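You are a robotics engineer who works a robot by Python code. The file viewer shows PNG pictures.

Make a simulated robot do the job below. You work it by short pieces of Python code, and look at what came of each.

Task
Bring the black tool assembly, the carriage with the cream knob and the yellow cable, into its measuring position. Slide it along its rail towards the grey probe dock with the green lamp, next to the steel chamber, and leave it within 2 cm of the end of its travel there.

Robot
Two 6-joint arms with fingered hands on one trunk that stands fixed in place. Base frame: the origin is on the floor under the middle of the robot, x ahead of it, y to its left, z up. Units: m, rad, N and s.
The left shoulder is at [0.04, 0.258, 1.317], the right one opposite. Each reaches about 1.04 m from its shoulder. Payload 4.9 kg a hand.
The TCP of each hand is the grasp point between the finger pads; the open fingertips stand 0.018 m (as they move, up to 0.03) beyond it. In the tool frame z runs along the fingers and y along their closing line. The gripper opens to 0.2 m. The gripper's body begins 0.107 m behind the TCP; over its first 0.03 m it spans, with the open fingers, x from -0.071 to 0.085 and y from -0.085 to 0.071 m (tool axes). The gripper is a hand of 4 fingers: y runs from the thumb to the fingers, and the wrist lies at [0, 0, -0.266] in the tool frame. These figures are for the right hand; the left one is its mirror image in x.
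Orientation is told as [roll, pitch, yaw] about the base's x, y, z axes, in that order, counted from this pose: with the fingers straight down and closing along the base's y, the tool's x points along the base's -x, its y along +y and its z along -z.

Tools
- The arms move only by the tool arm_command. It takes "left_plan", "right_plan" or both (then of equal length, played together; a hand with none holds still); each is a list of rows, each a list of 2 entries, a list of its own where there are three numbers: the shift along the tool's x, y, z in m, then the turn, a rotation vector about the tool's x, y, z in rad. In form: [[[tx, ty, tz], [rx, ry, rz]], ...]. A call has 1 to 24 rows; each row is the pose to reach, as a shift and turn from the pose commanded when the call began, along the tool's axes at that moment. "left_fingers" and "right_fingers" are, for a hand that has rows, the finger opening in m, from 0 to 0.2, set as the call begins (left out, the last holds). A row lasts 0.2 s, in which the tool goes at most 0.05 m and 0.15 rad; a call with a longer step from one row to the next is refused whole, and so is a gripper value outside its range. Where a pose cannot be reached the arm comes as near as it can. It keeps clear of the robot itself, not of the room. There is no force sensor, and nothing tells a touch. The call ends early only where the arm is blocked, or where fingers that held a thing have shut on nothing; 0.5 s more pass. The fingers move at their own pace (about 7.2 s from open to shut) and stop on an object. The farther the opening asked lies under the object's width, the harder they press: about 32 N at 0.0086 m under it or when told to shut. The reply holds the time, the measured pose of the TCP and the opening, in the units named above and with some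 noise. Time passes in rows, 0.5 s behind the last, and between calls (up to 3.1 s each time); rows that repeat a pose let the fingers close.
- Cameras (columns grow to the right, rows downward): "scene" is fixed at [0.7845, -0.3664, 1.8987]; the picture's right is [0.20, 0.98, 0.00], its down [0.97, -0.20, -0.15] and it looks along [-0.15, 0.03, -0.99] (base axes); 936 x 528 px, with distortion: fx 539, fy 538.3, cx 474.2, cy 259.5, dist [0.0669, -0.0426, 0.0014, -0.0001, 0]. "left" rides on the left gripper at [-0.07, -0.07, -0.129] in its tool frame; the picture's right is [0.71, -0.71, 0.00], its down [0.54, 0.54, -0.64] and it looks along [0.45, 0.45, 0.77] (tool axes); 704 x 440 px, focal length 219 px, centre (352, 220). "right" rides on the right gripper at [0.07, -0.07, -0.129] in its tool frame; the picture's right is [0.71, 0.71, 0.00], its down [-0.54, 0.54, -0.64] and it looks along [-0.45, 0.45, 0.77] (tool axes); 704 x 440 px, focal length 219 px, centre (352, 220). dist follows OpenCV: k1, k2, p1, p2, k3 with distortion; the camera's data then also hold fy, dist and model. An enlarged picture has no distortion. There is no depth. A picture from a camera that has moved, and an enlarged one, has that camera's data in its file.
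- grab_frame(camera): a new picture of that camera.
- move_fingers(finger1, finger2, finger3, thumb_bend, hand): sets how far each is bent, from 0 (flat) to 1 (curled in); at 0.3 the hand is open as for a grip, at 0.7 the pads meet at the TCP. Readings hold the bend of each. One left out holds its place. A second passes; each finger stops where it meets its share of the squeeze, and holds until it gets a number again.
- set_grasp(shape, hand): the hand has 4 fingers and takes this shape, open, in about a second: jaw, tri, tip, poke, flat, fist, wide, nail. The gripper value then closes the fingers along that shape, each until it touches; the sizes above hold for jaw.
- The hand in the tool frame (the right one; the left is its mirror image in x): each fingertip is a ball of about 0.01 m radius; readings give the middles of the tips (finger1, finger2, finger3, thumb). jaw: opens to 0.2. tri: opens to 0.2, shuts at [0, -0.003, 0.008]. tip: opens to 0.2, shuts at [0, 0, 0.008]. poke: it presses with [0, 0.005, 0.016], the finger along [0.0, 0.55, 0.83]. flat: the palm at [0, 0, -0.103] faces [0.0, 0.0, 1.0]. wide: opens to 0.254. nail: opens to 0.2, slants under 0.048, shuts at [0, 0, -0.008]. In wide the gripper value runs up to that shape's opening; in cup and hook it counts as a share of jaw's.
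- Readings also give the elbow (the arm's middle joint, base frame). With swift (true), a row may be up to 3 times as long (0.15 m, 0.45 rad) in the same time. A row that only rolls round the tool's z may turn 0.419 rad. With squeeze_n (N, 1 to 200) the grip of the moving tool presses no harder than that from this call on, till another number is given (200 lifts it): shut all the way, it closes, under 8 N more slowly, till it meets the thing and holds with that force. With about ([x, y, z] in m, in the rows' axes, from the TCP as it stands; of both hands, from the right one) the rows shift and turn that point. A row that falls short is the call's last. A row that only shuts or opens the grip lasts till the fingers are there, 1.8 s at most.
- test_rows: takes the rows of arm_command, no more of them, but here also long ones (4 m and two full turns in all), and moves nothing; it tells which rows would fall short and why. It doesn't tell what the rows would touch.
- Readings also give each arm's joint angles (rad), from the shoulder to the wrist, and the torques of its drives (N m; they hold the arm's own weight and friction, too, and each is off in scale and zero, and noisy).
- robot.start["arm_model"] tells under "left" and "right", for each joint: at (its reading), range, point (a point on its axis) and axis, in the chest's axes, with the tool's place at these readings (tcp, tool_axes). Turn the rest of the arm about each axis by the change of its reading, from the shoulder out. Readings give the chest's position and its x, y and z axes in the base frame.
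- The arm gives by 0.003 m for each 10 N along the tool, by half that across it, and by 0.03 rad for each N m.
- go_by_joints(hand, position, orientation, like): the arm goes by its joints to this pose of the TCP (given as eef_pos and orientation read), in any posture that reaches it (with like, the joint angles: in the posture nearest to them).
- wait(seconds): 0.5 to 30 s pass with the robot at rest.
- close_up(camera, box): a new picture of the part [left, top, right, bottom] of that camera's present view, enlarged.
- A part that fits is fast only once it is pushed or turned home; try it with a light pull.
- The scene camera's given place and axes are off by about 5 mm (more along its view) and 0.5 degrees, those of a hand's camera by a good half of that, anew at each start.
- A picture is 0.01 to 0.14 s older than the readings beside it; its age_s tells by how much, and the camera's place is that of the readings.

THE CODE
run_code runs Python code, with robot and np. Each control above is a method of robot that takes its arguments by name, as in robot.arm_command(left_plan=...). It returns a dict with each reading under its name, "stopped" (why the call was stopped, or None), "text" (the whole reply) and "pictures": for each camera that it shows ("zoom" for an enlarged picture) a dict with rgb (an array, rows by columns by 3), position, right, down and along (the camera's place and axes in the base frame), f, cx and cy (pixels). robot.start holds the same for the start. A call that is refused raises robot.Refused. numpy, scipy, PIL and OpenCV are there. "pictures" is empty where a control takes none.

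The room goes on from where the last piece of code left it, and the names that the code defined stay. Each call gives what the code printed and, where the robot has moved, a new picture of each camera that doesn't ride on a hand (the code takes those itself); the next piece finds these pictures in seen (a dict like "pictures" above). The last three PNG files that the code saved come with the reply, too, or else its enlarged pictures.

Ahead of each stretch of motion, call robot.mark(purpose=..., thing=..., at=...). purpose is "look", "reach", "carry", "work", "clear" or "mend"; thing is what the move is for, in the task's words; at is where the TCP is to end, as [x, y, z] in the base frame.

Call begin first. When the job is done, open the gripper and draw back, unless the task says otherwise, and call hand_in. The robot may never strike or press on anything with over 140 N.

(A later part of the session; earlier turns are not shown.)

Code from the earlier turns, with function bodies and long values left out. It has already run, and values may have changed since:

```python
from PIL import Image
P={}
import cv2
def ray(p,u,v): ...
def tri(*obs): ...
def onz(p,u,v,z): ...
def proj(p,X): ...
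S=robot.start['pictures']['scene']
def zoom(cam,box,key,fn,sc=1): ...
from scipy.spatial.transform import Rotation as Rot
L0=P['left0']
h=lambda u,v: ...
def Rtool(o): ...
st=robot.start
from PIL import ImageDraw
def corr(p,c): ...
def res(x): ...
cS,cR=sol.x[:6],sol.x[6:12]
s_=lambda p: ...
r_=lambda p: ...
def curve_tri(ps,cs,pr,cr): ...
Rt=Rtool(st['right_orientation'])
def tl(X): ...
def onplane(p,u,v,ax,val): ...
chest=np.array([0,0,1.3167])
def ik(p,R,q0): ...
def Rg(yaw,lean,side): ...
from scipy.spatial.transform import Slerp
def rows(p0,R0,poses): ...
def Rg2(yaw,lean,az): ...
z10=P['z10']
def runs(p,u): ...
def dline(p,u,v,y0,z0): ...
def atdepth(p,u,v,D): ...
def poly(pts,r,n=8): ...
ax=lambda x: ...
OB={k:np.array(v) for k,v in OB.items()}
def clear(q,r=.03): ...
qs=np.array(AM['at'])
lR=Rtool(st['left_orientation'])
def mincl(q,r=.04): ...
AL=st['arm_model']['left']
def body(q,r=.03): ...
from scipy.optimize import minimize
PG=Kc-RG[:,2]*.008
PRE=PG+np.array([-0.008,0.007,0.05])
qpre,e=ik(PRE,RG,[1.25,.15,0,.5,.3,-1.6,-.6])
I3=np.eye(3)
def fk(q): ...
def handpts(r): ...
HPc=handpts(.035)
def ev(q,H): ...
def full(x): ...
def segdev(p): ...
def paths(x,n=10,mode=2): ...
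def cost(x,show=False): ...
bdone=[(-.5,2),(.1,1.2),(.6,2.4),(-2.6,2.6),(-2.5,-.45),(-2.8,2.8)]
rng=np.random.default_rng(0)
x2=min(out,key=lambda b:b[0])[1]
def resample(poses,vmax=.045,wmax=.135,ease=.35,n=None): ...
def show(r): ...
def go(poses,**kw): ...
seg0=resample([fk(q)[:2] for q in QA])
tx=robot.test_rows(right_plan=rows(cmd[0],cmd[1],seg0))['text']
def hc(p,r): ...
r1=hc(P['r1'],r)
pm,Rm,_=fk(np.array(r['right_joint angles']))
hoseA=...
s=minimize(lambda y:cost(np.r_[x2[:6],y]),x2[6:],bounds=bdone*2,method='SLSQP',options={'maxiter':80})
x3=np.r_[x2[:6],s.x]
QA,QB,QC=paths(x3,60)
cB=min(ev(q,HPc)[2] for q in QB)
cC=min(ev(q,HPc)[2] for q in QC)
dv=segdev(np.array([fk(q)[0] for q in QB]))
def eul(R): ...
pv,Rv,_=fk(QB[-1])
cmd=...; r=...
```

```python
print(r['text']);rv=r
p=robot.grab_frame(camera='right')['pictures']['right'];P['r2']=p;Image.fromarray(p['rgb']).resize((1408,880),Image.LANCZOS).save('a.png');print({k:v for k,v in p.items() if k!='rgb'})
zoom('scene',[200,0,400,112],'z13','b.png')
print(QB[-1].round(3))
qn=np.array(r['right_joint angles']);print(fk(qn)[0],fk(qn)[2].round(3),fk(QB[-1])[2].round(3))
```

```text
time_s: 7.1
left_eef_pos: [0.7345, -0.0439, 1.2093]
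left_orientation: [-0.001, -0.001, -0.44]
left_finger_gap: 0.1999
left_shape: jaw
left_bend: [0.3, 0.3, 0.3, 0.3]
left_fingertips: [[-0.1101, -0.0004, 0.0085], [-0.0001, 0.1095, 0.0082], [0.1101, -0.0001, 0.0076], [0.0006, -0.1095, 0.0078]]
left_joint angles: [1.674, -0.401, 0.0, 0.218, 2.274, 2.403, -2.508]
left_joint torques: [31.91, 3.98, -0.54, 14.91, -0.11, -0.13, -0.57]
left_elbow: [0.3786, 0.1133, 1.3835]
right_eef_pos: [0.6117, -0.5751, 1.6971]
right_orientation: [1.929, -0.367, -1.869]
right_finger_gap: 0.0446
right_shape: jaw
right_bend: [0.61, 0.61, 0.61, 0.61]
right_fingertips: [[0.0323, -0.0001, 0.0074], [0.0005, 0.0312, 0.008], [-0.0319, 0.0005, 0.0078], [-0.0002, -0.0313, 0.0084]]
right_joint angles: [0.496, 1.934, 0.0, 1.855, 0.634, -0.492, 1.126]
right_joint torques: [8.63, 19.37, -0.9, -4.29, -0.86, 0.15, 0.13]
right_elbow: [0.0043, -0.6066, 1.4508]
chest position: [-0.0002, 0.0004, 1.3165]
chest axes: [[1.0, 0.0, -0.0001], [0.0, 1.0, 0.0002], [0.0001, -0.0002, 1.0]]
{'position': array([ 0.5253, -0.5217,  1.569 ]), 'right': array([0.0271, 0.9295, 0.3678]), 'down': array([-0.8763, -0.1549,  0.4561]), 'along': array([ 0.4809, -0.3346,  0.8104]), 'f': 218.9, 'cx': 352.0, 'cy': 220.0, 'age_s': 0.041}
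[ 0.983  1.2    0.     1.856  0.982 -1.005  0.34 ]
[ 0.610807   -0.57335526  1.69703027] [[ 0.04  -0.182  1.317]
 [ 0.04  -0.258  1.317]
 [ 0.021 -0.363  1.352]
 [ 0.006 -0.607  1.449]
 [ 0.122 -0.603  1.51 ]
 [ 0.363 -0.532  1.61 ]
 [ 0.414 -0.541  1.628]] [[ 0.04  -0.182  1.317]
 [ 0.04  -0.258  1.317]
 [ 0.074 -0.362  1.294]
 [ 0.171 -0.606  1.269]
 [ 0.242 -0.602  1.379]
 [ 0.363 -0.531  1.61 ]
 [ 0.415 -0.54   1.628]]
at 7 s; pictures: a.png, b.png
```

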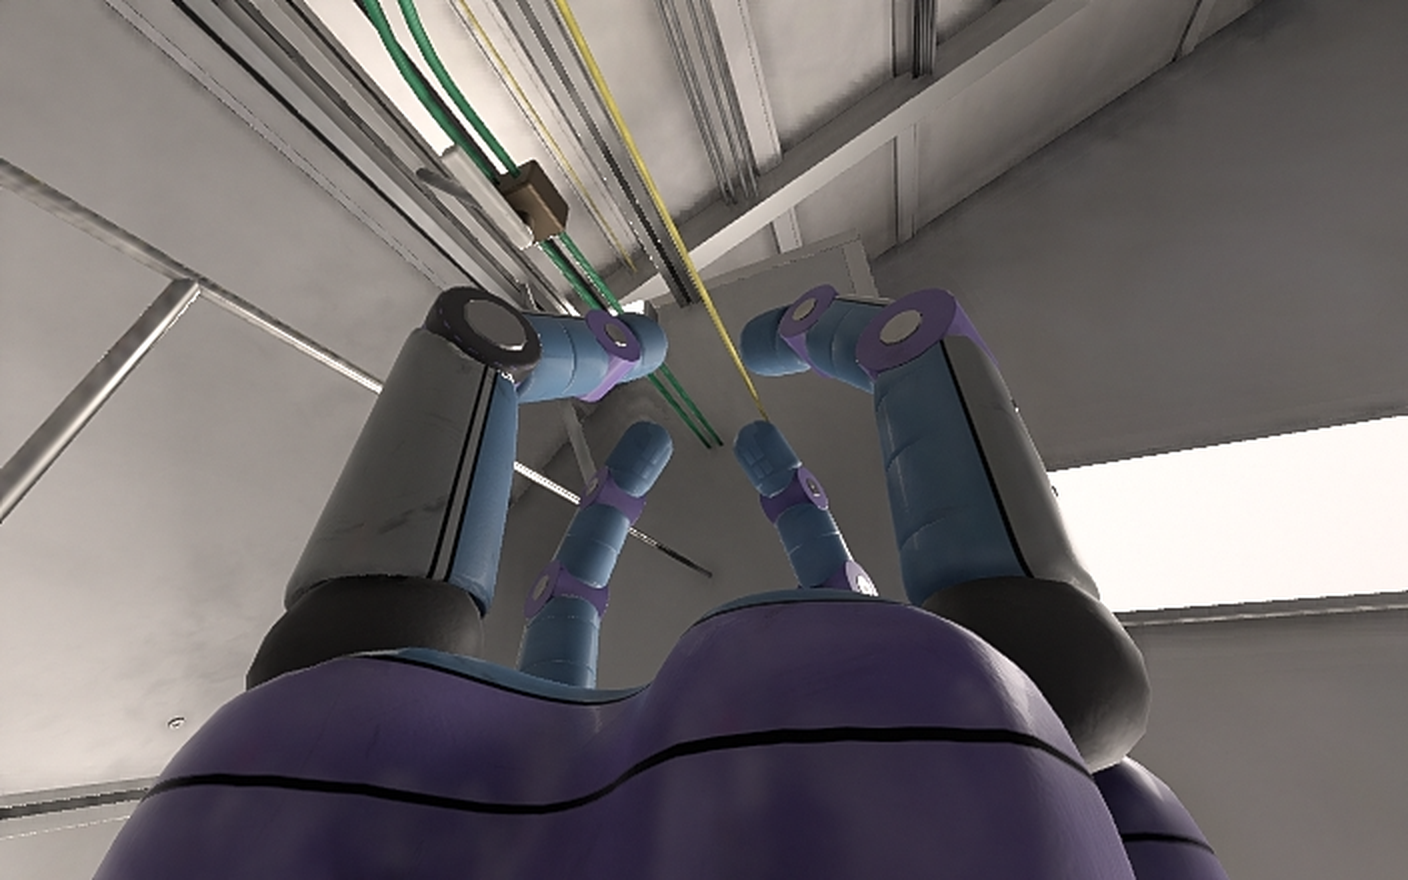

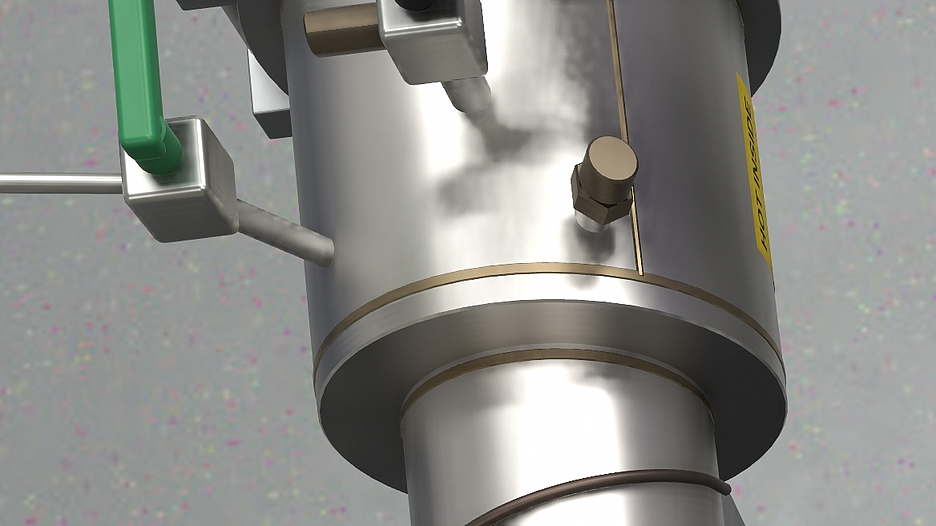

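```python
r2=hc(P['r2'],rv)
curve_tri(s_(z10),[(3,270)],r2,[(-900,-400),(-300,-20),(0,172),(190,290)])
o,d=ray(r2,*h(190,290));J=o+d*(0.24/abs(d[1]));print(J);o,d=ray(r2,*h(0,500));J2=o+d*(J[2]-o[2])/d[2];print(J2)
OB['pipe']=np.array(poly([J-[0,0,.25],J+[0,0,.4]],.005,15)+poly([J,J+(J2-J)/np.linalg.norm(J2-J)*.6],.005,15));ALL=np.vstack(list(OB.values()))
def altj5(q):
    # the other wrist solution
    b=2*np.arctan2(np.cos(q[5]/2),0.5*abs(np.sin(q[5]/2)));return q[4]+b
print(altj5([0,0,0,0,.29,-1.59]),altj5([0,0,0,0,1.07,-2.54]))
def paths2(x,n=14):
    T=np.linspace(0,1,n)[:,None];a,c=full(x[:6]),full(x[6:]);return qn+(a-qn)*T,(1-T)**2*a+2*T*(1-T)*c+T**2*qpre
def cost2(x,ze,show=False,alt=True):
    pen=L=J=0
    for k,Q in enumerate(paths2(x)):
        E=[ev(q,HPc) for q in Q];p=np.array([e[0] for e in E]);c=np.array([e[2] for e in E]);el=np.array([fk(q)[2][3] for q in Q])
        L+=np.linalg.norm(np.diff(p,axis=0),axis=1).sum();J+=np.linalg.norm(np.diff(Q,axis=0),axis=1).sum()
        pen+=(np.maximum(0,.06-c)**2).sum()+(np.maximum(0,ze-np.maximum(0,el[:,1]+.45)*.8-el[:,2])**2).sum()
        if k==0:pen+=max(0,segdev(p)-.15)**2+max(0,min(p[0,2],p[-1,2])-.01-p[:,2].min())**2+alt*.1*max(0,abs(altj5(Q[-1])-np.pi)-.2)**2
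        pen+=(np.maximum(0,PRE[2]+.4*np.minimum(.15,np.linalg.norm(p[:,:2]-PRE[:2],axis=1))-p[:,2])**2).sum()
        if show:
            print('seg',k,'dev',segdev(p).round(3),'L',L,'J',J,pen)
            for q,e in zip(Q,E):print(q.round(2),e[0].round(2),e[1][:,2].round(2),'wr',fk(q)[2][5].round(2),'el',fk(q)[2][3].round(3),round(e[2],3))
    return L+.1*J+1000*pen
bb=[(0,2.8),(.05,.5),(.6,2.4),(-2.6,2.6),(-2.6,-.45),(-2.8,2.8)]*2
SOL={}
for ze in(1.295,1.305,1.315):
    o=[minimize(cost2,np.array([1.9,.45,1.4,1.4,-2.,0,1.5,.2,1.1,.8,-2,-.2])+rng.normal(size=12)*.1,args=(ze,),bounds=bb,method='SLSQP',options={'maxiter':100}) for i in range(3)]
    s=min(o,key=lambda s:s.fun);SOL[ze]=s.x;print(ze,s.fun,s.x.round(2))
cost2(SOL[1.305],1.305,True)
```

```text
(3, 270) (array([ 0.6405, -0.7069,  1.4861]), [0.0077, 0.0077]) 0
[ 0.65442907 -0.76282882  1.60700654]
[ 0.56734715 -0.77860645  1.60700654]
2.4888453065422733 2.1805951879926733
1.295 1.763247085705582 [ 1.76  0.5   1.62  1.09 -1.97  0.19  1.2   0.23  1.36  0.83 -2.35 -0.05]
1.305 1.9315644550199933 [ 1.89  0.5   1.65  1.36 -2.2   0.21  1.19  0.27  1.44  1.09 -2.54  0.  ]
1.315 2.140608526372175 [ 2.03  0.5   1.68  1.62 -2.4   0.24  1.11  0.32  1.52  1.35 -2.6   0.02]
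seg 0 dev 0.151 L 0.48051031617252365 J 2.8839953940946637 4.533535930769236e-05
[ 0.5   1.93  0.    1.86  0.63 -0.49  1.13] [ 0.61 -0.57  1.7 ] [ 0.93 -0.16  0.33] wr [ 0.36 -0.53  1.61] el [ 0.006 -0.607  1.449] 0.146
[ 0.6   1.82  0.    1.84  0.69 -0.62  1.06] [ 0.58 -0.62  1.72] [ 0.89 -0.26  0.37] wr [ 0.35 -0.55  1.62] el [ 0.014 -0.619  1.412] 0.118
[ 0.71  1.71  0.    1.82  0.75 -0.76  0.99] [ 0.56 -0.65  1.73] [ 0.86 -0.34  0.38] wr [ 0.33 -0.56  1.63] el [ 0.03  -0.627  1.378] 0.106
[ 0.82  1.6   0.    1.81  0.8  -0.89  0.92] [ 0.55 -0.68  1.73] [ 0.84 -0.41  0.37] wr [ 0.33 -0.57  1.63] el [ 0.054 -0.631  1.349] 0.099
[ 0.92  1.49  0.    1.79  0.86 -1.02  0.85] [ 0.54 -0.69  1.73] [ 0.83 -0.45  0.34] wr [ 0.32 -0.57  1.64] el [ 0.083 -0.63   1.325] 0.096
[ 1.03  1.38  0.    1.78  0.91 -1.15  0.78] [ 0.53 -0.7   1.73] [ 0.84 -0.46  0.3 ] wr [ 0.31 -0.58  1.65] el [ 0.117 -0.625  1.309] 0.087
[ 1.14  1.27  0.    1.76  0.97 -1.28  0.71] [ 0.54 -0.69  1.73] [ 0.86 -0.45  0.26] wr [ 0.31 -0.57  1.67] el [ 0.153 -0.615  1.3  ] 0.08
[ 1.24  1.16  0.    1.75  1.02 -1.41  0.63] [ 0.54 -0.68  1.74] [ 0.88 -0.41  0.22] wr [ 0.3  -0.57  1.68] el [ 0.191 -0.601  1.3  ] 0.079
[ 1.35  1.05  0.    1.73  1.08 -1.55  0.56] [ 0.54 -0.65  1.75] [ 0.92 -0.35  0.19] wr [ 0.3  -0.56  1.7 ] el [ 0.228 -0.582  1.308] 0.085
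[ 1.46  0.94  0.    1.71  1.14 -1.68  0.49] [ 0.54 -0.61  1.77] [ 0.94 -0.28  0.18] wr [ 0.29 -0.54  1.72] el [ 0.262 -0.56   1.325] 0.096
[ 1.56  0.83  0.    1.7   1.19 -1.81  0.42] [ 0.54 -0.57  1.79] [ 0.97 -0.19  0.17] wr [ 0.28 -0.52  1.75] el [ 0.292 -0.534  1.348] 0.121
[ 1.67  0.72  0.    1.68  1.25 -1.94  0.35] [ 0.53 -0.52  1.82] [ 0.98 -0.1   0.17] wr [ 0.27 -0.5   1.77] el [ 0.316 -0.504  1.378] 0.151
[ 1.78  0.61  0.    1.67  1.3  -2.07  0.28] [ 0.51 -0.47  1.85] [ 0.98 -0.01  0.18] wr [ 0.25 -0.47  1.8 ] el [ 0.332 -0.472  1.412] 0.156
[ 1.89  0.5   0.    1.65  1.36 -2.2   0.21] [ 0.48 -0.42  1.88] [0.98 0.07 0.19] wr [ 0.22 -0.44  1.83] el [ 0.341 -0.437  1.449] 0.143
seg 1 dev 0.099 L 1.3939574865118192 J 4.922669719364967 4.533999657167737e-05
[ 1.89  0.5   0.    1.65  1.36 -2.2   0.21] [ 0.48 -0.42  1.88] [0.98 0.07 0.19] wr [ 0.22 -0.44  1.83] el [ 0.341 -0.437  1.449] 0.143
[ 1.78  0.47  0.    1.62  1.31 -2.25  0.18] [ 0.55 -0.42  1.82] [1.   0.04 0.03] wr [ 0.29 -0.43  1.81] el [ 0.359 -0.425  1.419] 0.105
[ 1.69  0.43  0.    1.57  1.26 -2.28  0.14] [ 0.62 -0.43  1.76] [ 0.99  0.   -0.12] wr [ 0.35 -0.43  1.79] el [ 0.373 -0.414  1.39 ] 0.078
[ 1.61  0.4   0.    1.52  1.21 -2.3   0.1 ] [ 0.67 -0.43  1.69] [ 0.97 -0.03 -0.26] wr [ 0.42 -0.42  1.76] el [ 0.383 -0.403  1.362] 0.095
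[ 1.53  0.37  0.    1.46  1.14 -2.31  0.06] [ 0.72 -0.43  1.62] [ 0.92 -0.05 -0.39] wr [ 0.47 -0.42  1.73] el [ 0.389 -0.392  1.337] 0.123
[ 1.47  0.33  0.    1.39  1.07 -2.3   0.02] [ 0.76 -0.44  1.56] [ 0.86 -0.08 -0.5 ] wr [ 0.53 -0.41  1.69] el [ 0.394 -0.381  1.314] 0.132
[ 1.41  0.3   0.    1.32  1.   -2.27 -0.03] [ 0.79 -0.44  1.49] [ 0.8 -0.1 -0.6] wr [ 0.58 -0.41  1.65] el [ 0.397 -0.37   1.293] 0.129
[ 1.37  0.28  0.    1.24  0.91 -2.24 -0.08] [ 0.82 -0.44  1.42] [ 0.72 -0.13 -0.68] wr [ 0.62 -0.4   1.6 ] el [ 0.398 -0.36   1.276] 0.104
[ 1.33  0.25  0.    1.15  0.82 -2.19 -0.13] [ 0.84 -0.44  1.36] [ 0.65 -0.15 -0.75] wr [ 0.66 -0.4   1.56] el [ 0.399 -0.349  1.262] 0.088
[ 1.3   0.22  0.    1.05  0.73 -2.13 -0.19] [ 0.85 -0.44  1.3 ] [ 0.57 -0.18 -0.8 ] wr [ 0.7  -0.39  1.51] el [ 0.4   -0.34   1.251] 0.071
[ 1.28  0.19  0.    0.94  0.63 -2.05 -0.24] [ 0.87 -0.43  1.24] [ 0.5  -0.21 -0.84] wr [ 0.73 -0.38  1.46] el [ 0.4   -0.33   1.244] 0.062
[ 1.27  0.17  0.    0.83  0.52 -1.96 -0.3 ] [ 0.87 -0.43  1.19] [ 0.44 -0.24 -0.86] wr [ 0.76 -0.37  1.42] el [ 0.401 -0.321  1.24 ] 0.06
[ 1.27  0.14  0.    0.71  0.4  -1.86 -0.37] [ 0.88 -0.43  1.14] [ 0.39 -0.28 -0.87] wr [ 0.78 -0.36  1.37] el [ 0.403 -0.312  1.24 ] 0.065
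[ 1.28  0.12  0.    0.58  0.28 -1.74 -0.43] [ 0.89 -0.43  1.09] [ 0.36 -0.32 -0.87] wr [ 0.79 -0.34  1.33] el [ 0.404 -0.303  1.242] 0.075
at 7 s; pictures: none, as the robot has not moved
```

```python
for ze in(1.295,1.305,1.315):
    QB,QC=paths2(SOL[ze],60);pv,Rv,_=fk(QB[-1])
    print(ze,pv.round(3),'clear',min(ev(q,HPc)[2] for q in QB),'elbow',min(fk(q)[2][3][2] for q in QB),'alt j5',altj5(QB[-1]))
    try:
        r=robot.go_by_joints(hand='right',position=[float(v) for v in pv],orientation=eul(Rv),like=[float(v) for v in QB[-1]])
        show(r);print(QB[-1].round(3));cmd=[pv,Rtool(eul(Rv))];break
    except robot.Refused as e: print('refused',e)
```

```text
1.295 [ 0.552 -0.458  1.855] clear 0.07071937369931326 elbow 1.290157962894828 alt j5 2.9409498875766085
refused it found no way there; nothing moved
1.305 [ 0.479 -0.418  1.878] clear 0.07797595951579527 elbow 1.2992416874286543 alt j5 2.941097563371408
refused it found no way there; nothing moved
1.315 [ 0.387 -0.382  1.904] clear 0.0855396732510325 elbow 1.307952499435871 alt j5 2.9411575190394714
refused it found no way there; nothing moved
at 7 s; pictures: scene
```

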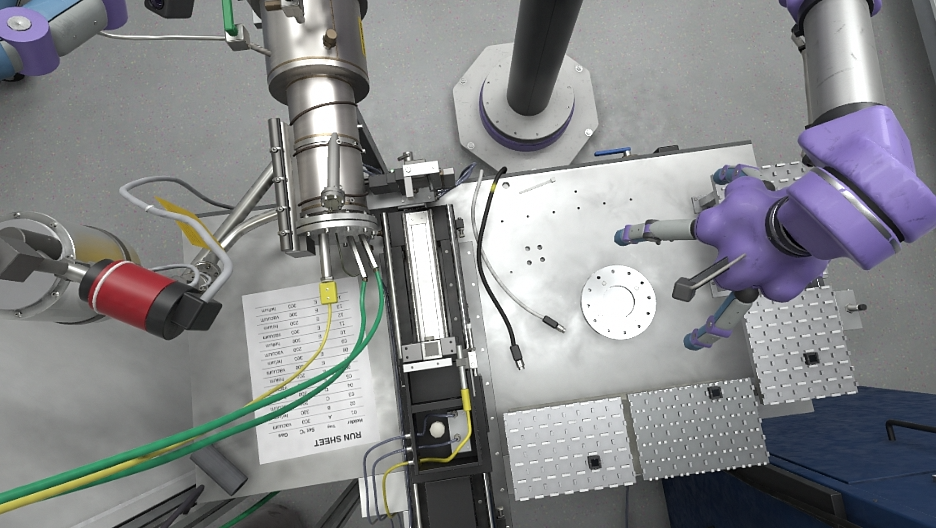

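```python
print(cmd[0])
for ze in(1.295,1.315):
    QB,QC=paths2(SOL[ze],60);pv,Rv,_=fk(QB[-1])
    print(robot.test_rows(right_plan=rows(cmd[0],cmd[1],[(pv,Rv)]))['text'])
    ps=[fk(q)[:2] for q in paths2(SOL[ze],21)[0][1:]]
    rr=robot.test_rows(right_plan=rows(cmd[0],cmd[1],ps));print(rr['text'],rr.keys())
```

```text
[ 0.6109095  -0.57377749  1.69667681]
right hand would fall short: row 1 (row 1: joint 2 at its end (1 is at the shoulder); short by 0.031 m and 0.035 rad; another posture of the arm reaches the last pose)
right fingertips at the last pose, as now bent (base frame): [[0.564, -0.43, 1.843], [0.555, -0.444, 1.885], [0.555, -0.487, 1.871], [0.564, -0.473, 1.829]]
every row is in reach
right fingertips at the last pose, as now bent (base frame): [[0.564, -0.43, 1.843], [0.555, -0.444, 1.885], [0.555, -0.487, 1.871], [0.564, -0.473, 1.829]] dict_keys(['stopped', 'text', 'every row is in reach', 'right fingertips at the last pose, as now bent (base frame)', 'pictures'])
right hand would fall short: row 1 (row 1: joint 2, 4 at its end (1 is at the shoulder); short by 0.035 m and 0.052 rad; another posture of the arm reaches the last pose)
right fingertips at the last pose, as now bent (base frame): [[0.396, -0.358, 1.883], [0.386, -0.358, 1.927], [0.394, -0.403, 1.929], [0.404, -0.403, 1.885]]
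every row is in reach
right fingertips at the last pose, as now bent (base frame): [[0.396, -0.358, 1.883], [0.386, -0.358, 1.927], [0.394, -0.403, 1.929], [0.404, -0.403, 1.885]] dict_keys(['stopped', 'text', 'every row is in reach', 'right fingertips at the last pose, as now bent (base frame)', 'pictures'])
at 7 s; pictures: scene
```

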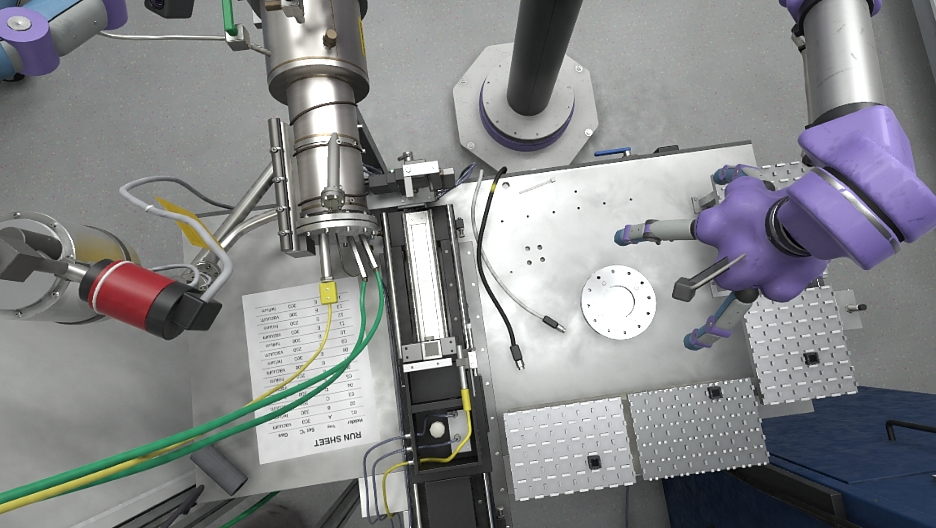

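```python
def mkfk(A):
    ax=[np.array(a,float)/max(np.linalg.norm(a),1e-9) for a in A['axis']];pt_=np.array(A['point']);q0=np.array(A['at'])
    def f(q):
        R=I3;t=chest;pts=np.zeros((7,3))
        for i in range(7):
            pts[i]=R@pt_[i]+t
            if i==2:continue
            Ri=cv2.Rodrigues(ax[i]*(q[i]-q0[i]))[0];t=R@(pt_[i]-Ri@pt_[i])+t;R=R@Ri
        return R@np.array(A['tcp'])+t,R@np.array(A['tool_axes']).T,pts
    return f
fkL=mkfk(AL);ql=np.array(AL['at'])
m=Image.new('L',(1408,880),255);d=ImageDraw.Draw(m)
for pg in([(390,115),(452,170),(410,350),(470,690),(200,880),(190,340),(300,140)],[(1020,115),(1105,135),(1215,310),(1215,880),(940,690),(1000,350),(950,170)],[(470,700),(520,515),(575,520),(570,660),(760,740),(840,740),(835,520),(885,515),(945,700),(1260,880),(150,880)]):d.polygon(pg,fill=0)
mask=np.array(m)>0
camR=lR.T@np.c_[L0['right'],L0['down'],L0['along']]
TG=np.array([[x,-.57,z] for x in(0,.08,.16,.24) for z in(1.12,1.2,1.28,1.36)])
res_=[]
for a in np.arange(-1.2,.58,.1):
  for b in np.arange(-.8,.42,.1):
    for c in np.arange(-.4,2.5,.1):
        q=ql+[0,0,0,0,a,b,c];p,R,_=fkL(q);X=(TG-(p+R@[-.07,-.07,-.129]))@(R@camR)
        if (X[:,2]<.05).any():continue
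        u=(2*(219*X[:,0]/X[:,2]+352)).astype(int);v=(2*(219*X[:,1]/X[:,2]+220)).astype(int);ok=(u>=0)&(u<1408)&(v>=0)&(v<880)
        n=mask[v[ok],u[ok]].sum();res_.append((int(n),round(Rot.from_matrix(R@lR.T).magnitude(),2),round(a,1),round(b,1),round(c,1),p.round(2),int(u.mean()),int(v.mean())))
for n in(10,12,14,15,16):print(sorted([x for x in res_ if x[0]>=n],key=lambda x:x[1])[:2])
```

```text
[(10, 0.59, np.float64(0.4), np.float64(0.2), np.float64(0.3), array([ 0.65, -0.15,  1.25]), 1363, 170), (10, 0.61, np.float64(0.2), np.float64(0.4), np.float64(0.2), array([ 0.64, -0.13,  1.24]), 1359, 178)]
[(12, 0.7, np.float64(0.4), np.float64(0.4), np.float64(0.1), array([ 0.62, -0.16,  1.27]), 1188, 85), (12, 1.17, np.float64(0.5), np.float64(0.3), np.float64(1.0), array([ 0.62, -0.17,  1.27]), 943, 404)]
[(14, 1.17, np.float64(0.5), np.float64(0.4), np.float64(0.9), array([ 0.6 , -0.18,  1.29]), 927, 355), (14, 1.23, np.float64(0.4), np.float64(0.4), np.float64(1.0), array([ 0.62, -0.16,  1.27]), 931, 413)]
[(15, 1.24, np.float64(0.5), np.float64(0.4), np.float64(1.0), array([ 0.6 , -0.18,  1.29]), 904, 374), (15, 1.31, np.float64(0.4), np.float64(0.4), np.float64(1.1), array([ 0.62, -0.16,  1.27]), 904, 430)]
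[(16, 1.32, np.float64(0.5), np.float64(0.4), np.float64(1.1), array([ 0.6 , -0.18,  1.29]), 881, 390), (16, 1.4, np.float64(0.5), np.float64(0.4), np.float64(1.2), array([ 0.6 , -0.18,  1.29]), 858, 404)]
at 7 s; pictures: none, as the robot has not moved
```

```python
print('panel',tri((L0,*h(130,620)),(r1,*h(745,45))))
pl0,Rl0,_=fkL(ql);Rl0=Rot.from_matrix(Rl0).as_matrix()
res_=[];tips=np.array(st['left_fingertips'])
for e in(0.05,.1,.15,.2):
 for a in np.arange(-.2,.55,.1):
  for b in np.arange(-.2,.38,.075):
    for c in np.arange(-.3,2,.1):
        q=ql+[0,e,0,0,a,b,c];p,R,_=fkL(q)
        if (p+tips@R.T)[:,1].min()<-.16:continue
        X=(TG-(p+R@[-.07,-.07,-.129]))@(R@camR)
        if (X[:,2]<.05).any():continue
        u=(2*(219*X[:,0]/X[:,2]+352)).astype(int);v=(2*(219*X[:,1]/X[:,2]+220)).astype(int);ok=(u>=0)&(u<1408)&(v>=0)&(v<880)
        n=mask[v[ok],u[ok]].sum();res_.append((int(n),round(Rot.from_matrix(R@lR.T).magnitude(),2),np.round([e,a,b,c],3),p.round(2),int(u.mean()),int(v.mean())))
for n in(10,12,14,15,16):print(sorted([x for x in res_ if x[0]>=n],key=lambda x:x[1])[:2])
e,a,b,c=sorted([x for x in res_ if x[0]>=16],key=lambda x:x[1])[0][2]
qlook=ql+[0,e,0,0,a,b,c]
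lk=resample([fkL(ql+(qlook-ql)*t)[:2] for t in np.linspace(0,1,30)]);print(len(lk),robot.test_rows(left_plan=rows(pl0,Rl0,lk))['text'])
```

```text
panel (array([ 0.7429, -0.1773,  1.3551]), [0.0022, 0.0022])
[(10, 0.62, array([0.15 , 0.3  , 0.325, 0.1  ]), array([ 0.69, -0.05,  1.25]), 1371, 138), (10, 0.62, array([0.15, 0.4 , 0.25, 0.1 ]), array([ 0.7 , -0.06,  1.26]), 1368, 104)]
[(12, 0.65, array([0.2  , 0.5  , 0.175, 0.1  ]), array([ 0.71, -0.04,  1.26]), 1349, 105), (13, 0.75, array([0.2  , 0.5  , 0.325, 0.   ]), array([ 0.69, -0.05,  1.28]), 1188, 96)]
[(14, 1.27, array([0.2  , 0.5  , 0.325, 0.9  ]), array([ 0.69, -0.05,  1.28]), 921, 416), (14, 1.3, array([0.15 , 0.4  , 0.325, 1.   ]), array([ 0.68, -0.07,  1.27]), 928, 460)]
[(15, 1.34, array([0.15, 0.5 , 0.25, 1.1 ]), array([ 0.69, -0.07,  1.27]), 902, 462), (16, 1.35, array([0.2  , 0.5  , 0.325, 1.   ]), array([ 0.69, -0.05,  1.28]), 893, 432)]
[(16, 1.35, array([0.2  , 0.5  , 0.325, 1.   ]), array([ 0.69, -0.05,  1.28]), 893, 432), (16, 1.39, array([0.15 , 0.5  , 0.325, 1.1  ]), array([ 0.67, -0.08,  1.28]), 875, 438)]
13 every row is in reach
left fingertips at the last pose, as now bent (base frame): [[0.756, -0.005, 1.207], [0.61, 0.021, 1.254], [0.618, -0.103, 1.347], [0.764, -0.129, 1.3]]
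at 7 s; pictures: scene
```

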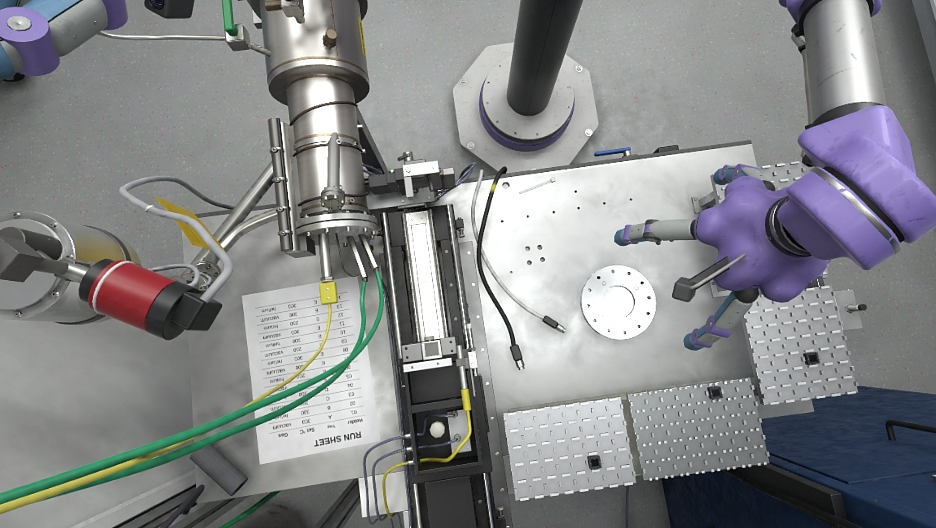

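```python
robot.mark(purpose='look',thing='rear of the steel chamber under the right elbow',at=[float(v) for v in lk[-1][0]])
r=robot.arm_command(left_plan=rows(pl0,Rl0,lk));print(r['stopped'],r['left_eef_pos'],r['left_joint angles']);rl=r
p=robot.grab_frame(camera='left')['pictures']['left'];P['l1']=p;Image.fromarray(p['rgb']).resize((1408,880),Image.LANCZOS).save('a.png')
u,v=proj(p,[.15,-.57,1.22]);print(u,v,p['position'])
zoom('left',[int(u-120),int(v-75),int(u+120),int(v+75)],'lz1','b.png',2);
```

```text
None [0.6889, -0.0493, 1.2828] [1.634, -0.202, 0.0, 0.291, 2.721, 2.796, -1.543]
444.0200497173288 208.58494306187637 [0.8252 0.0089 1.3497]
at 10 s; pictures: scene, a.png, b.png
```

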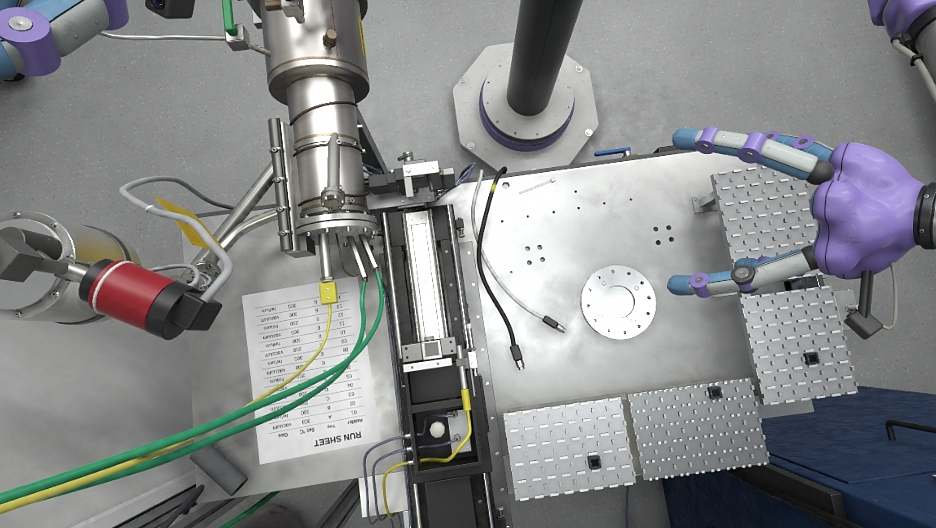

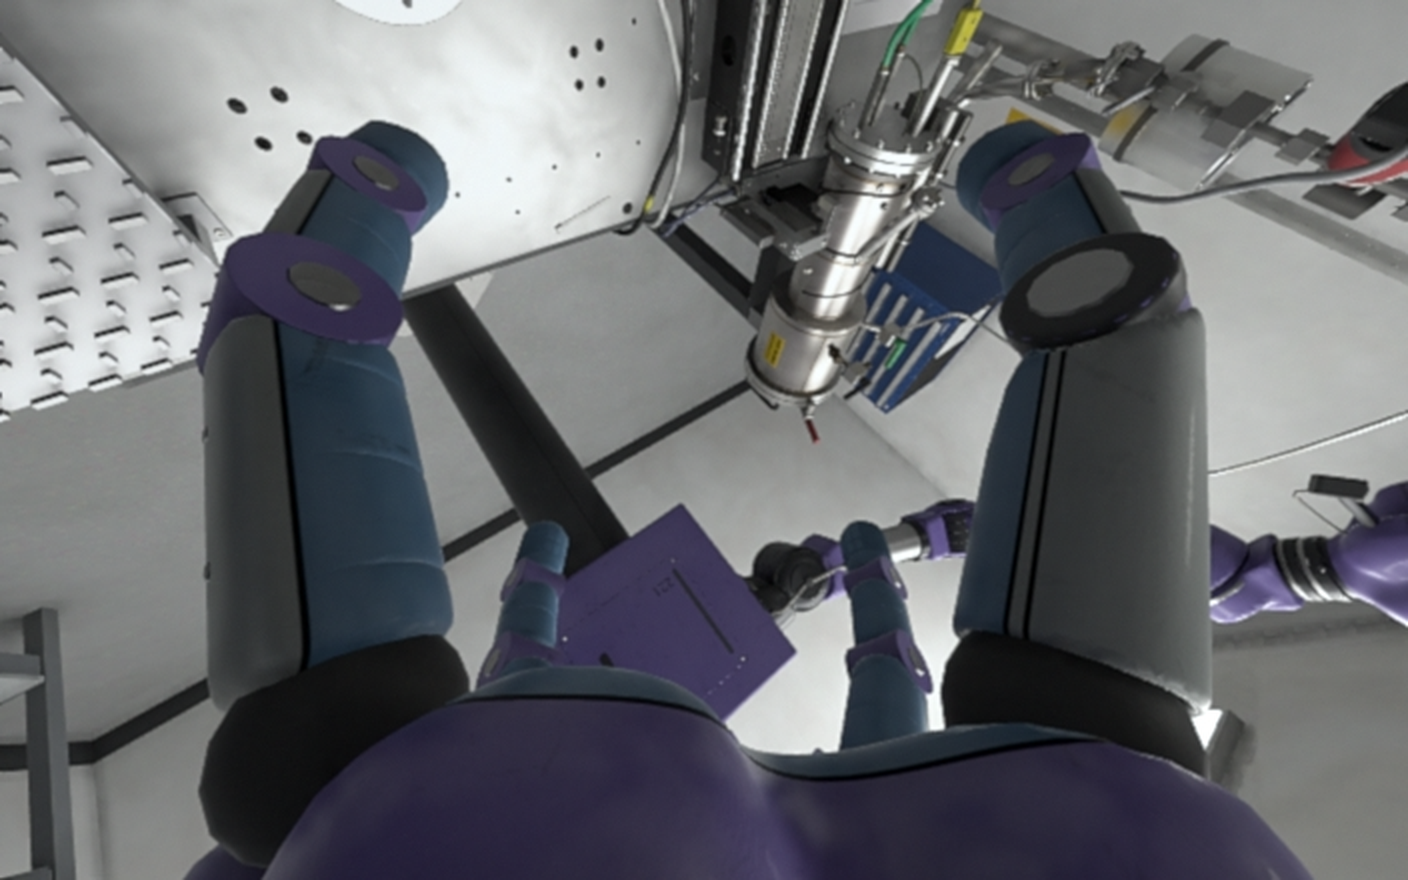

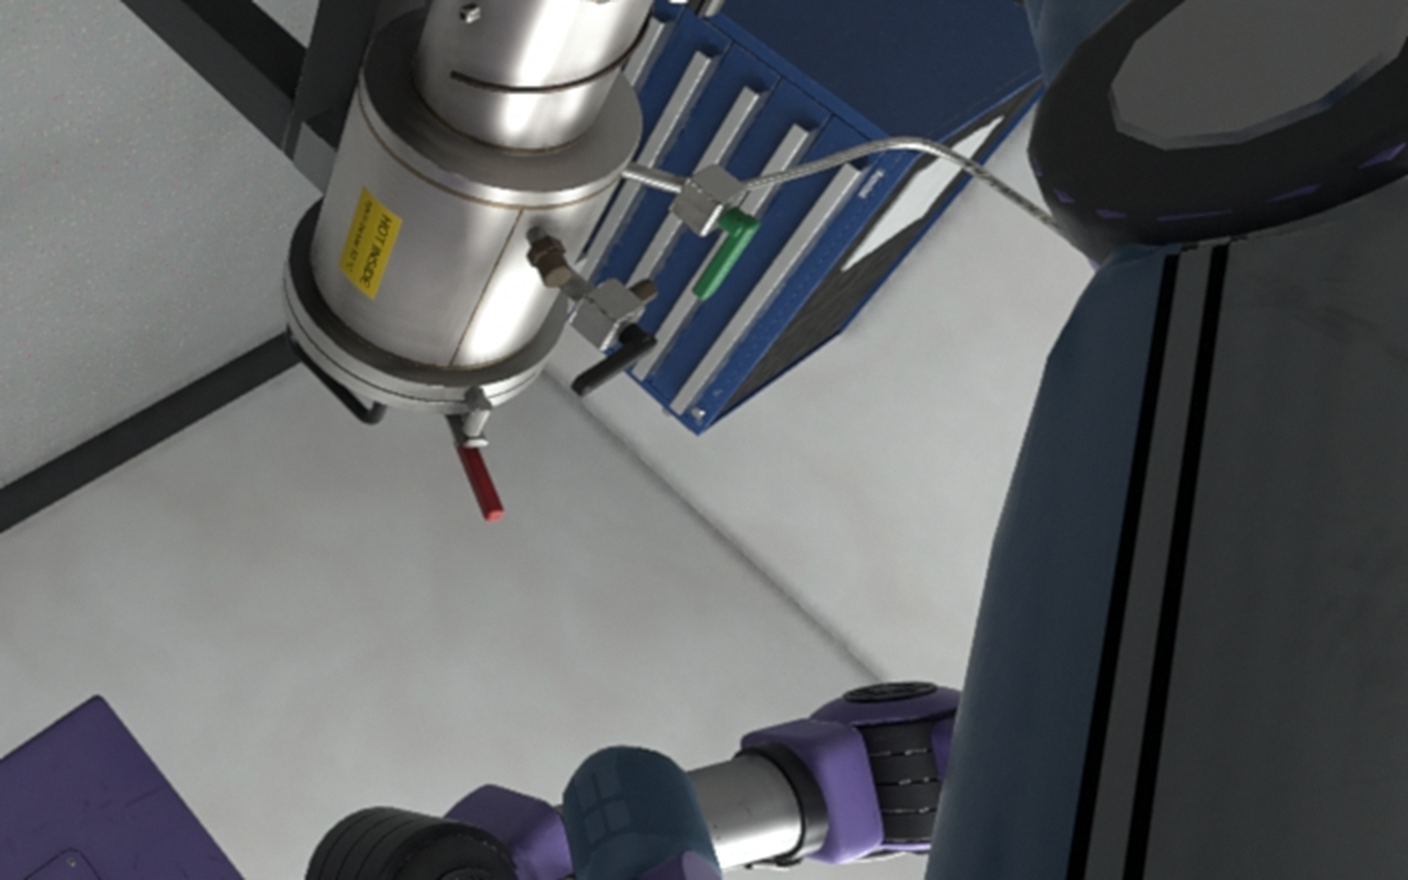

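```python
lz1=P['lz1'];z13=P['z13'];l1=P['l1']
def onax(p,u,v,ax,val):
    o,d=ray(p,u,v);return (o+d*(val-o[ax])/d[ax]).round(3)
print('brass',tri((s_(z13),612,158),(lz1,*h(560,277))))
print('green hub',tri((s_(z13),143,140),(lz1,*h(748,222))))
print('black hub',tri((s_(z13),415,3),(lz1,*h(630,330))))
for y in(-.47,-.5,-.52,-.55):print('red tip',onax(lz1,*h(494,516),1,y),'base',onax(lz1,*h(476,398),1,y),'black tip',onax(lz1,*h(580,388),1,y),onax(lz1,*h(652,342),1,y))
curve_tri(s_(S),[(200,37),(150,37),(110,35),(80,22),(58,3)],lz1,[(745,187),(820,165),(900,143),(950,155),(1050,222)])
el=np.array(rl['right_elbow'])
for u,v in((890,682),(845,695),(935,688),(815,715),(870,860),(745,740)):
    o,d=ray(lz1,*h(u,v));w=el-o;c=o+d*(w@d)-el;print((u,v),c.round(3),np.linalg.norm(c).round(3))
print('upper pipe',[onax(l1,*h(u,v),1,-.79) for u,v in((1212,473),(1300,447),(1405,413))])
zoom('left',[330,0,520,140],'lz2','a.png',2);
im=Image.fromarray(l1['rgb']).resize((1408,880),Image.LANCZOS);d=ImageDraw.Draw(im)
for q in np.vstack(paths2(SOL[1.295],14)):
    e=fk(q)[2][3];u,v=proj(l1,e)*2;rr=2*219*.06/((e-l1['position'])@l1['along']);d.ellipse([u-rr,v-rr,u+rr,v+rr],outline='red')
im.save('b.png')
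```

```text
brass (array([ 0.2784, -0.4799,  1.1206]), [0.0007, 0.0007])
green hub (array([ 0.2628, -0.6198,  1.15  ]), [0.0001, 0.0001])
black hub (array([ 0.234 , -0.5266,  1.1542]), [0.0022, 0.0022])
red tip [ 0.07  -0.47   1.158] base [ 0.154 -0.47   1.109] black tip [ 0.231 -0.47   1.167] [ 0.298 -0.47   1.189]
red tip [ 0.023 -0.5    1.146] base [ 0.112 -0.5    1.094] black tip [ 0.194 -0.5    1.155] [ 0.265 -0.5    1.179]
red tip [-0.008 -0.52   1.138] base [ 0.084 -0.52   1.084] black tip [ 0.169 -0.52   1.148] [ 0.243 -0.52   1.172]
red tip [-0.056 -0.55   1.127] base [ 0.042 -0.55   1.069] black tip [ 0.132 -0.55   1.136] [ 0.21  -0.55   1.162]
(200, 37) (array([ 0.2561, -0.6701,  1.1331]), [0.0, 0.0]) 29
(150, 37) (array([ 0.3339, -0.6778,  1.2624]), [0.0, 0.0]) 290
(110, 35) (array([ 0.2681, -0.7671,  1.1884]), [0.0004, 0.0004]) 224
(80, 22) (array([ 0.2183, -0.824 ,  1.1583]), [0.0, 0.0]) 180
(58, 3) (array([ 0.146 , -0.8816,  1.1137]), [0.0001, 0.0001]) 116
(890, 682) [ 0.018 -0.027 -0.047] 0.057
(845, 695) [ 0.001 -0.006 -0.059] 0.059
(935, 688) [ 0.03  -0.04  -0.026] 0.056
(815, 715) [-0.013  0.014 -0.061] 0.064
(870, 860) [-0.031  0.054  0.03 ] 0.069
(745, 740) [-0.037  0.053 -0.078] 0.102
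upper pipe [array([ 0.277, -0.79 ,  1.596]), array([ 0.373, -0.79 ,  1.608]), array([ 0.461, -0.79 ,  1.615])]
at 10 s; pictures: a.png, b.png
```

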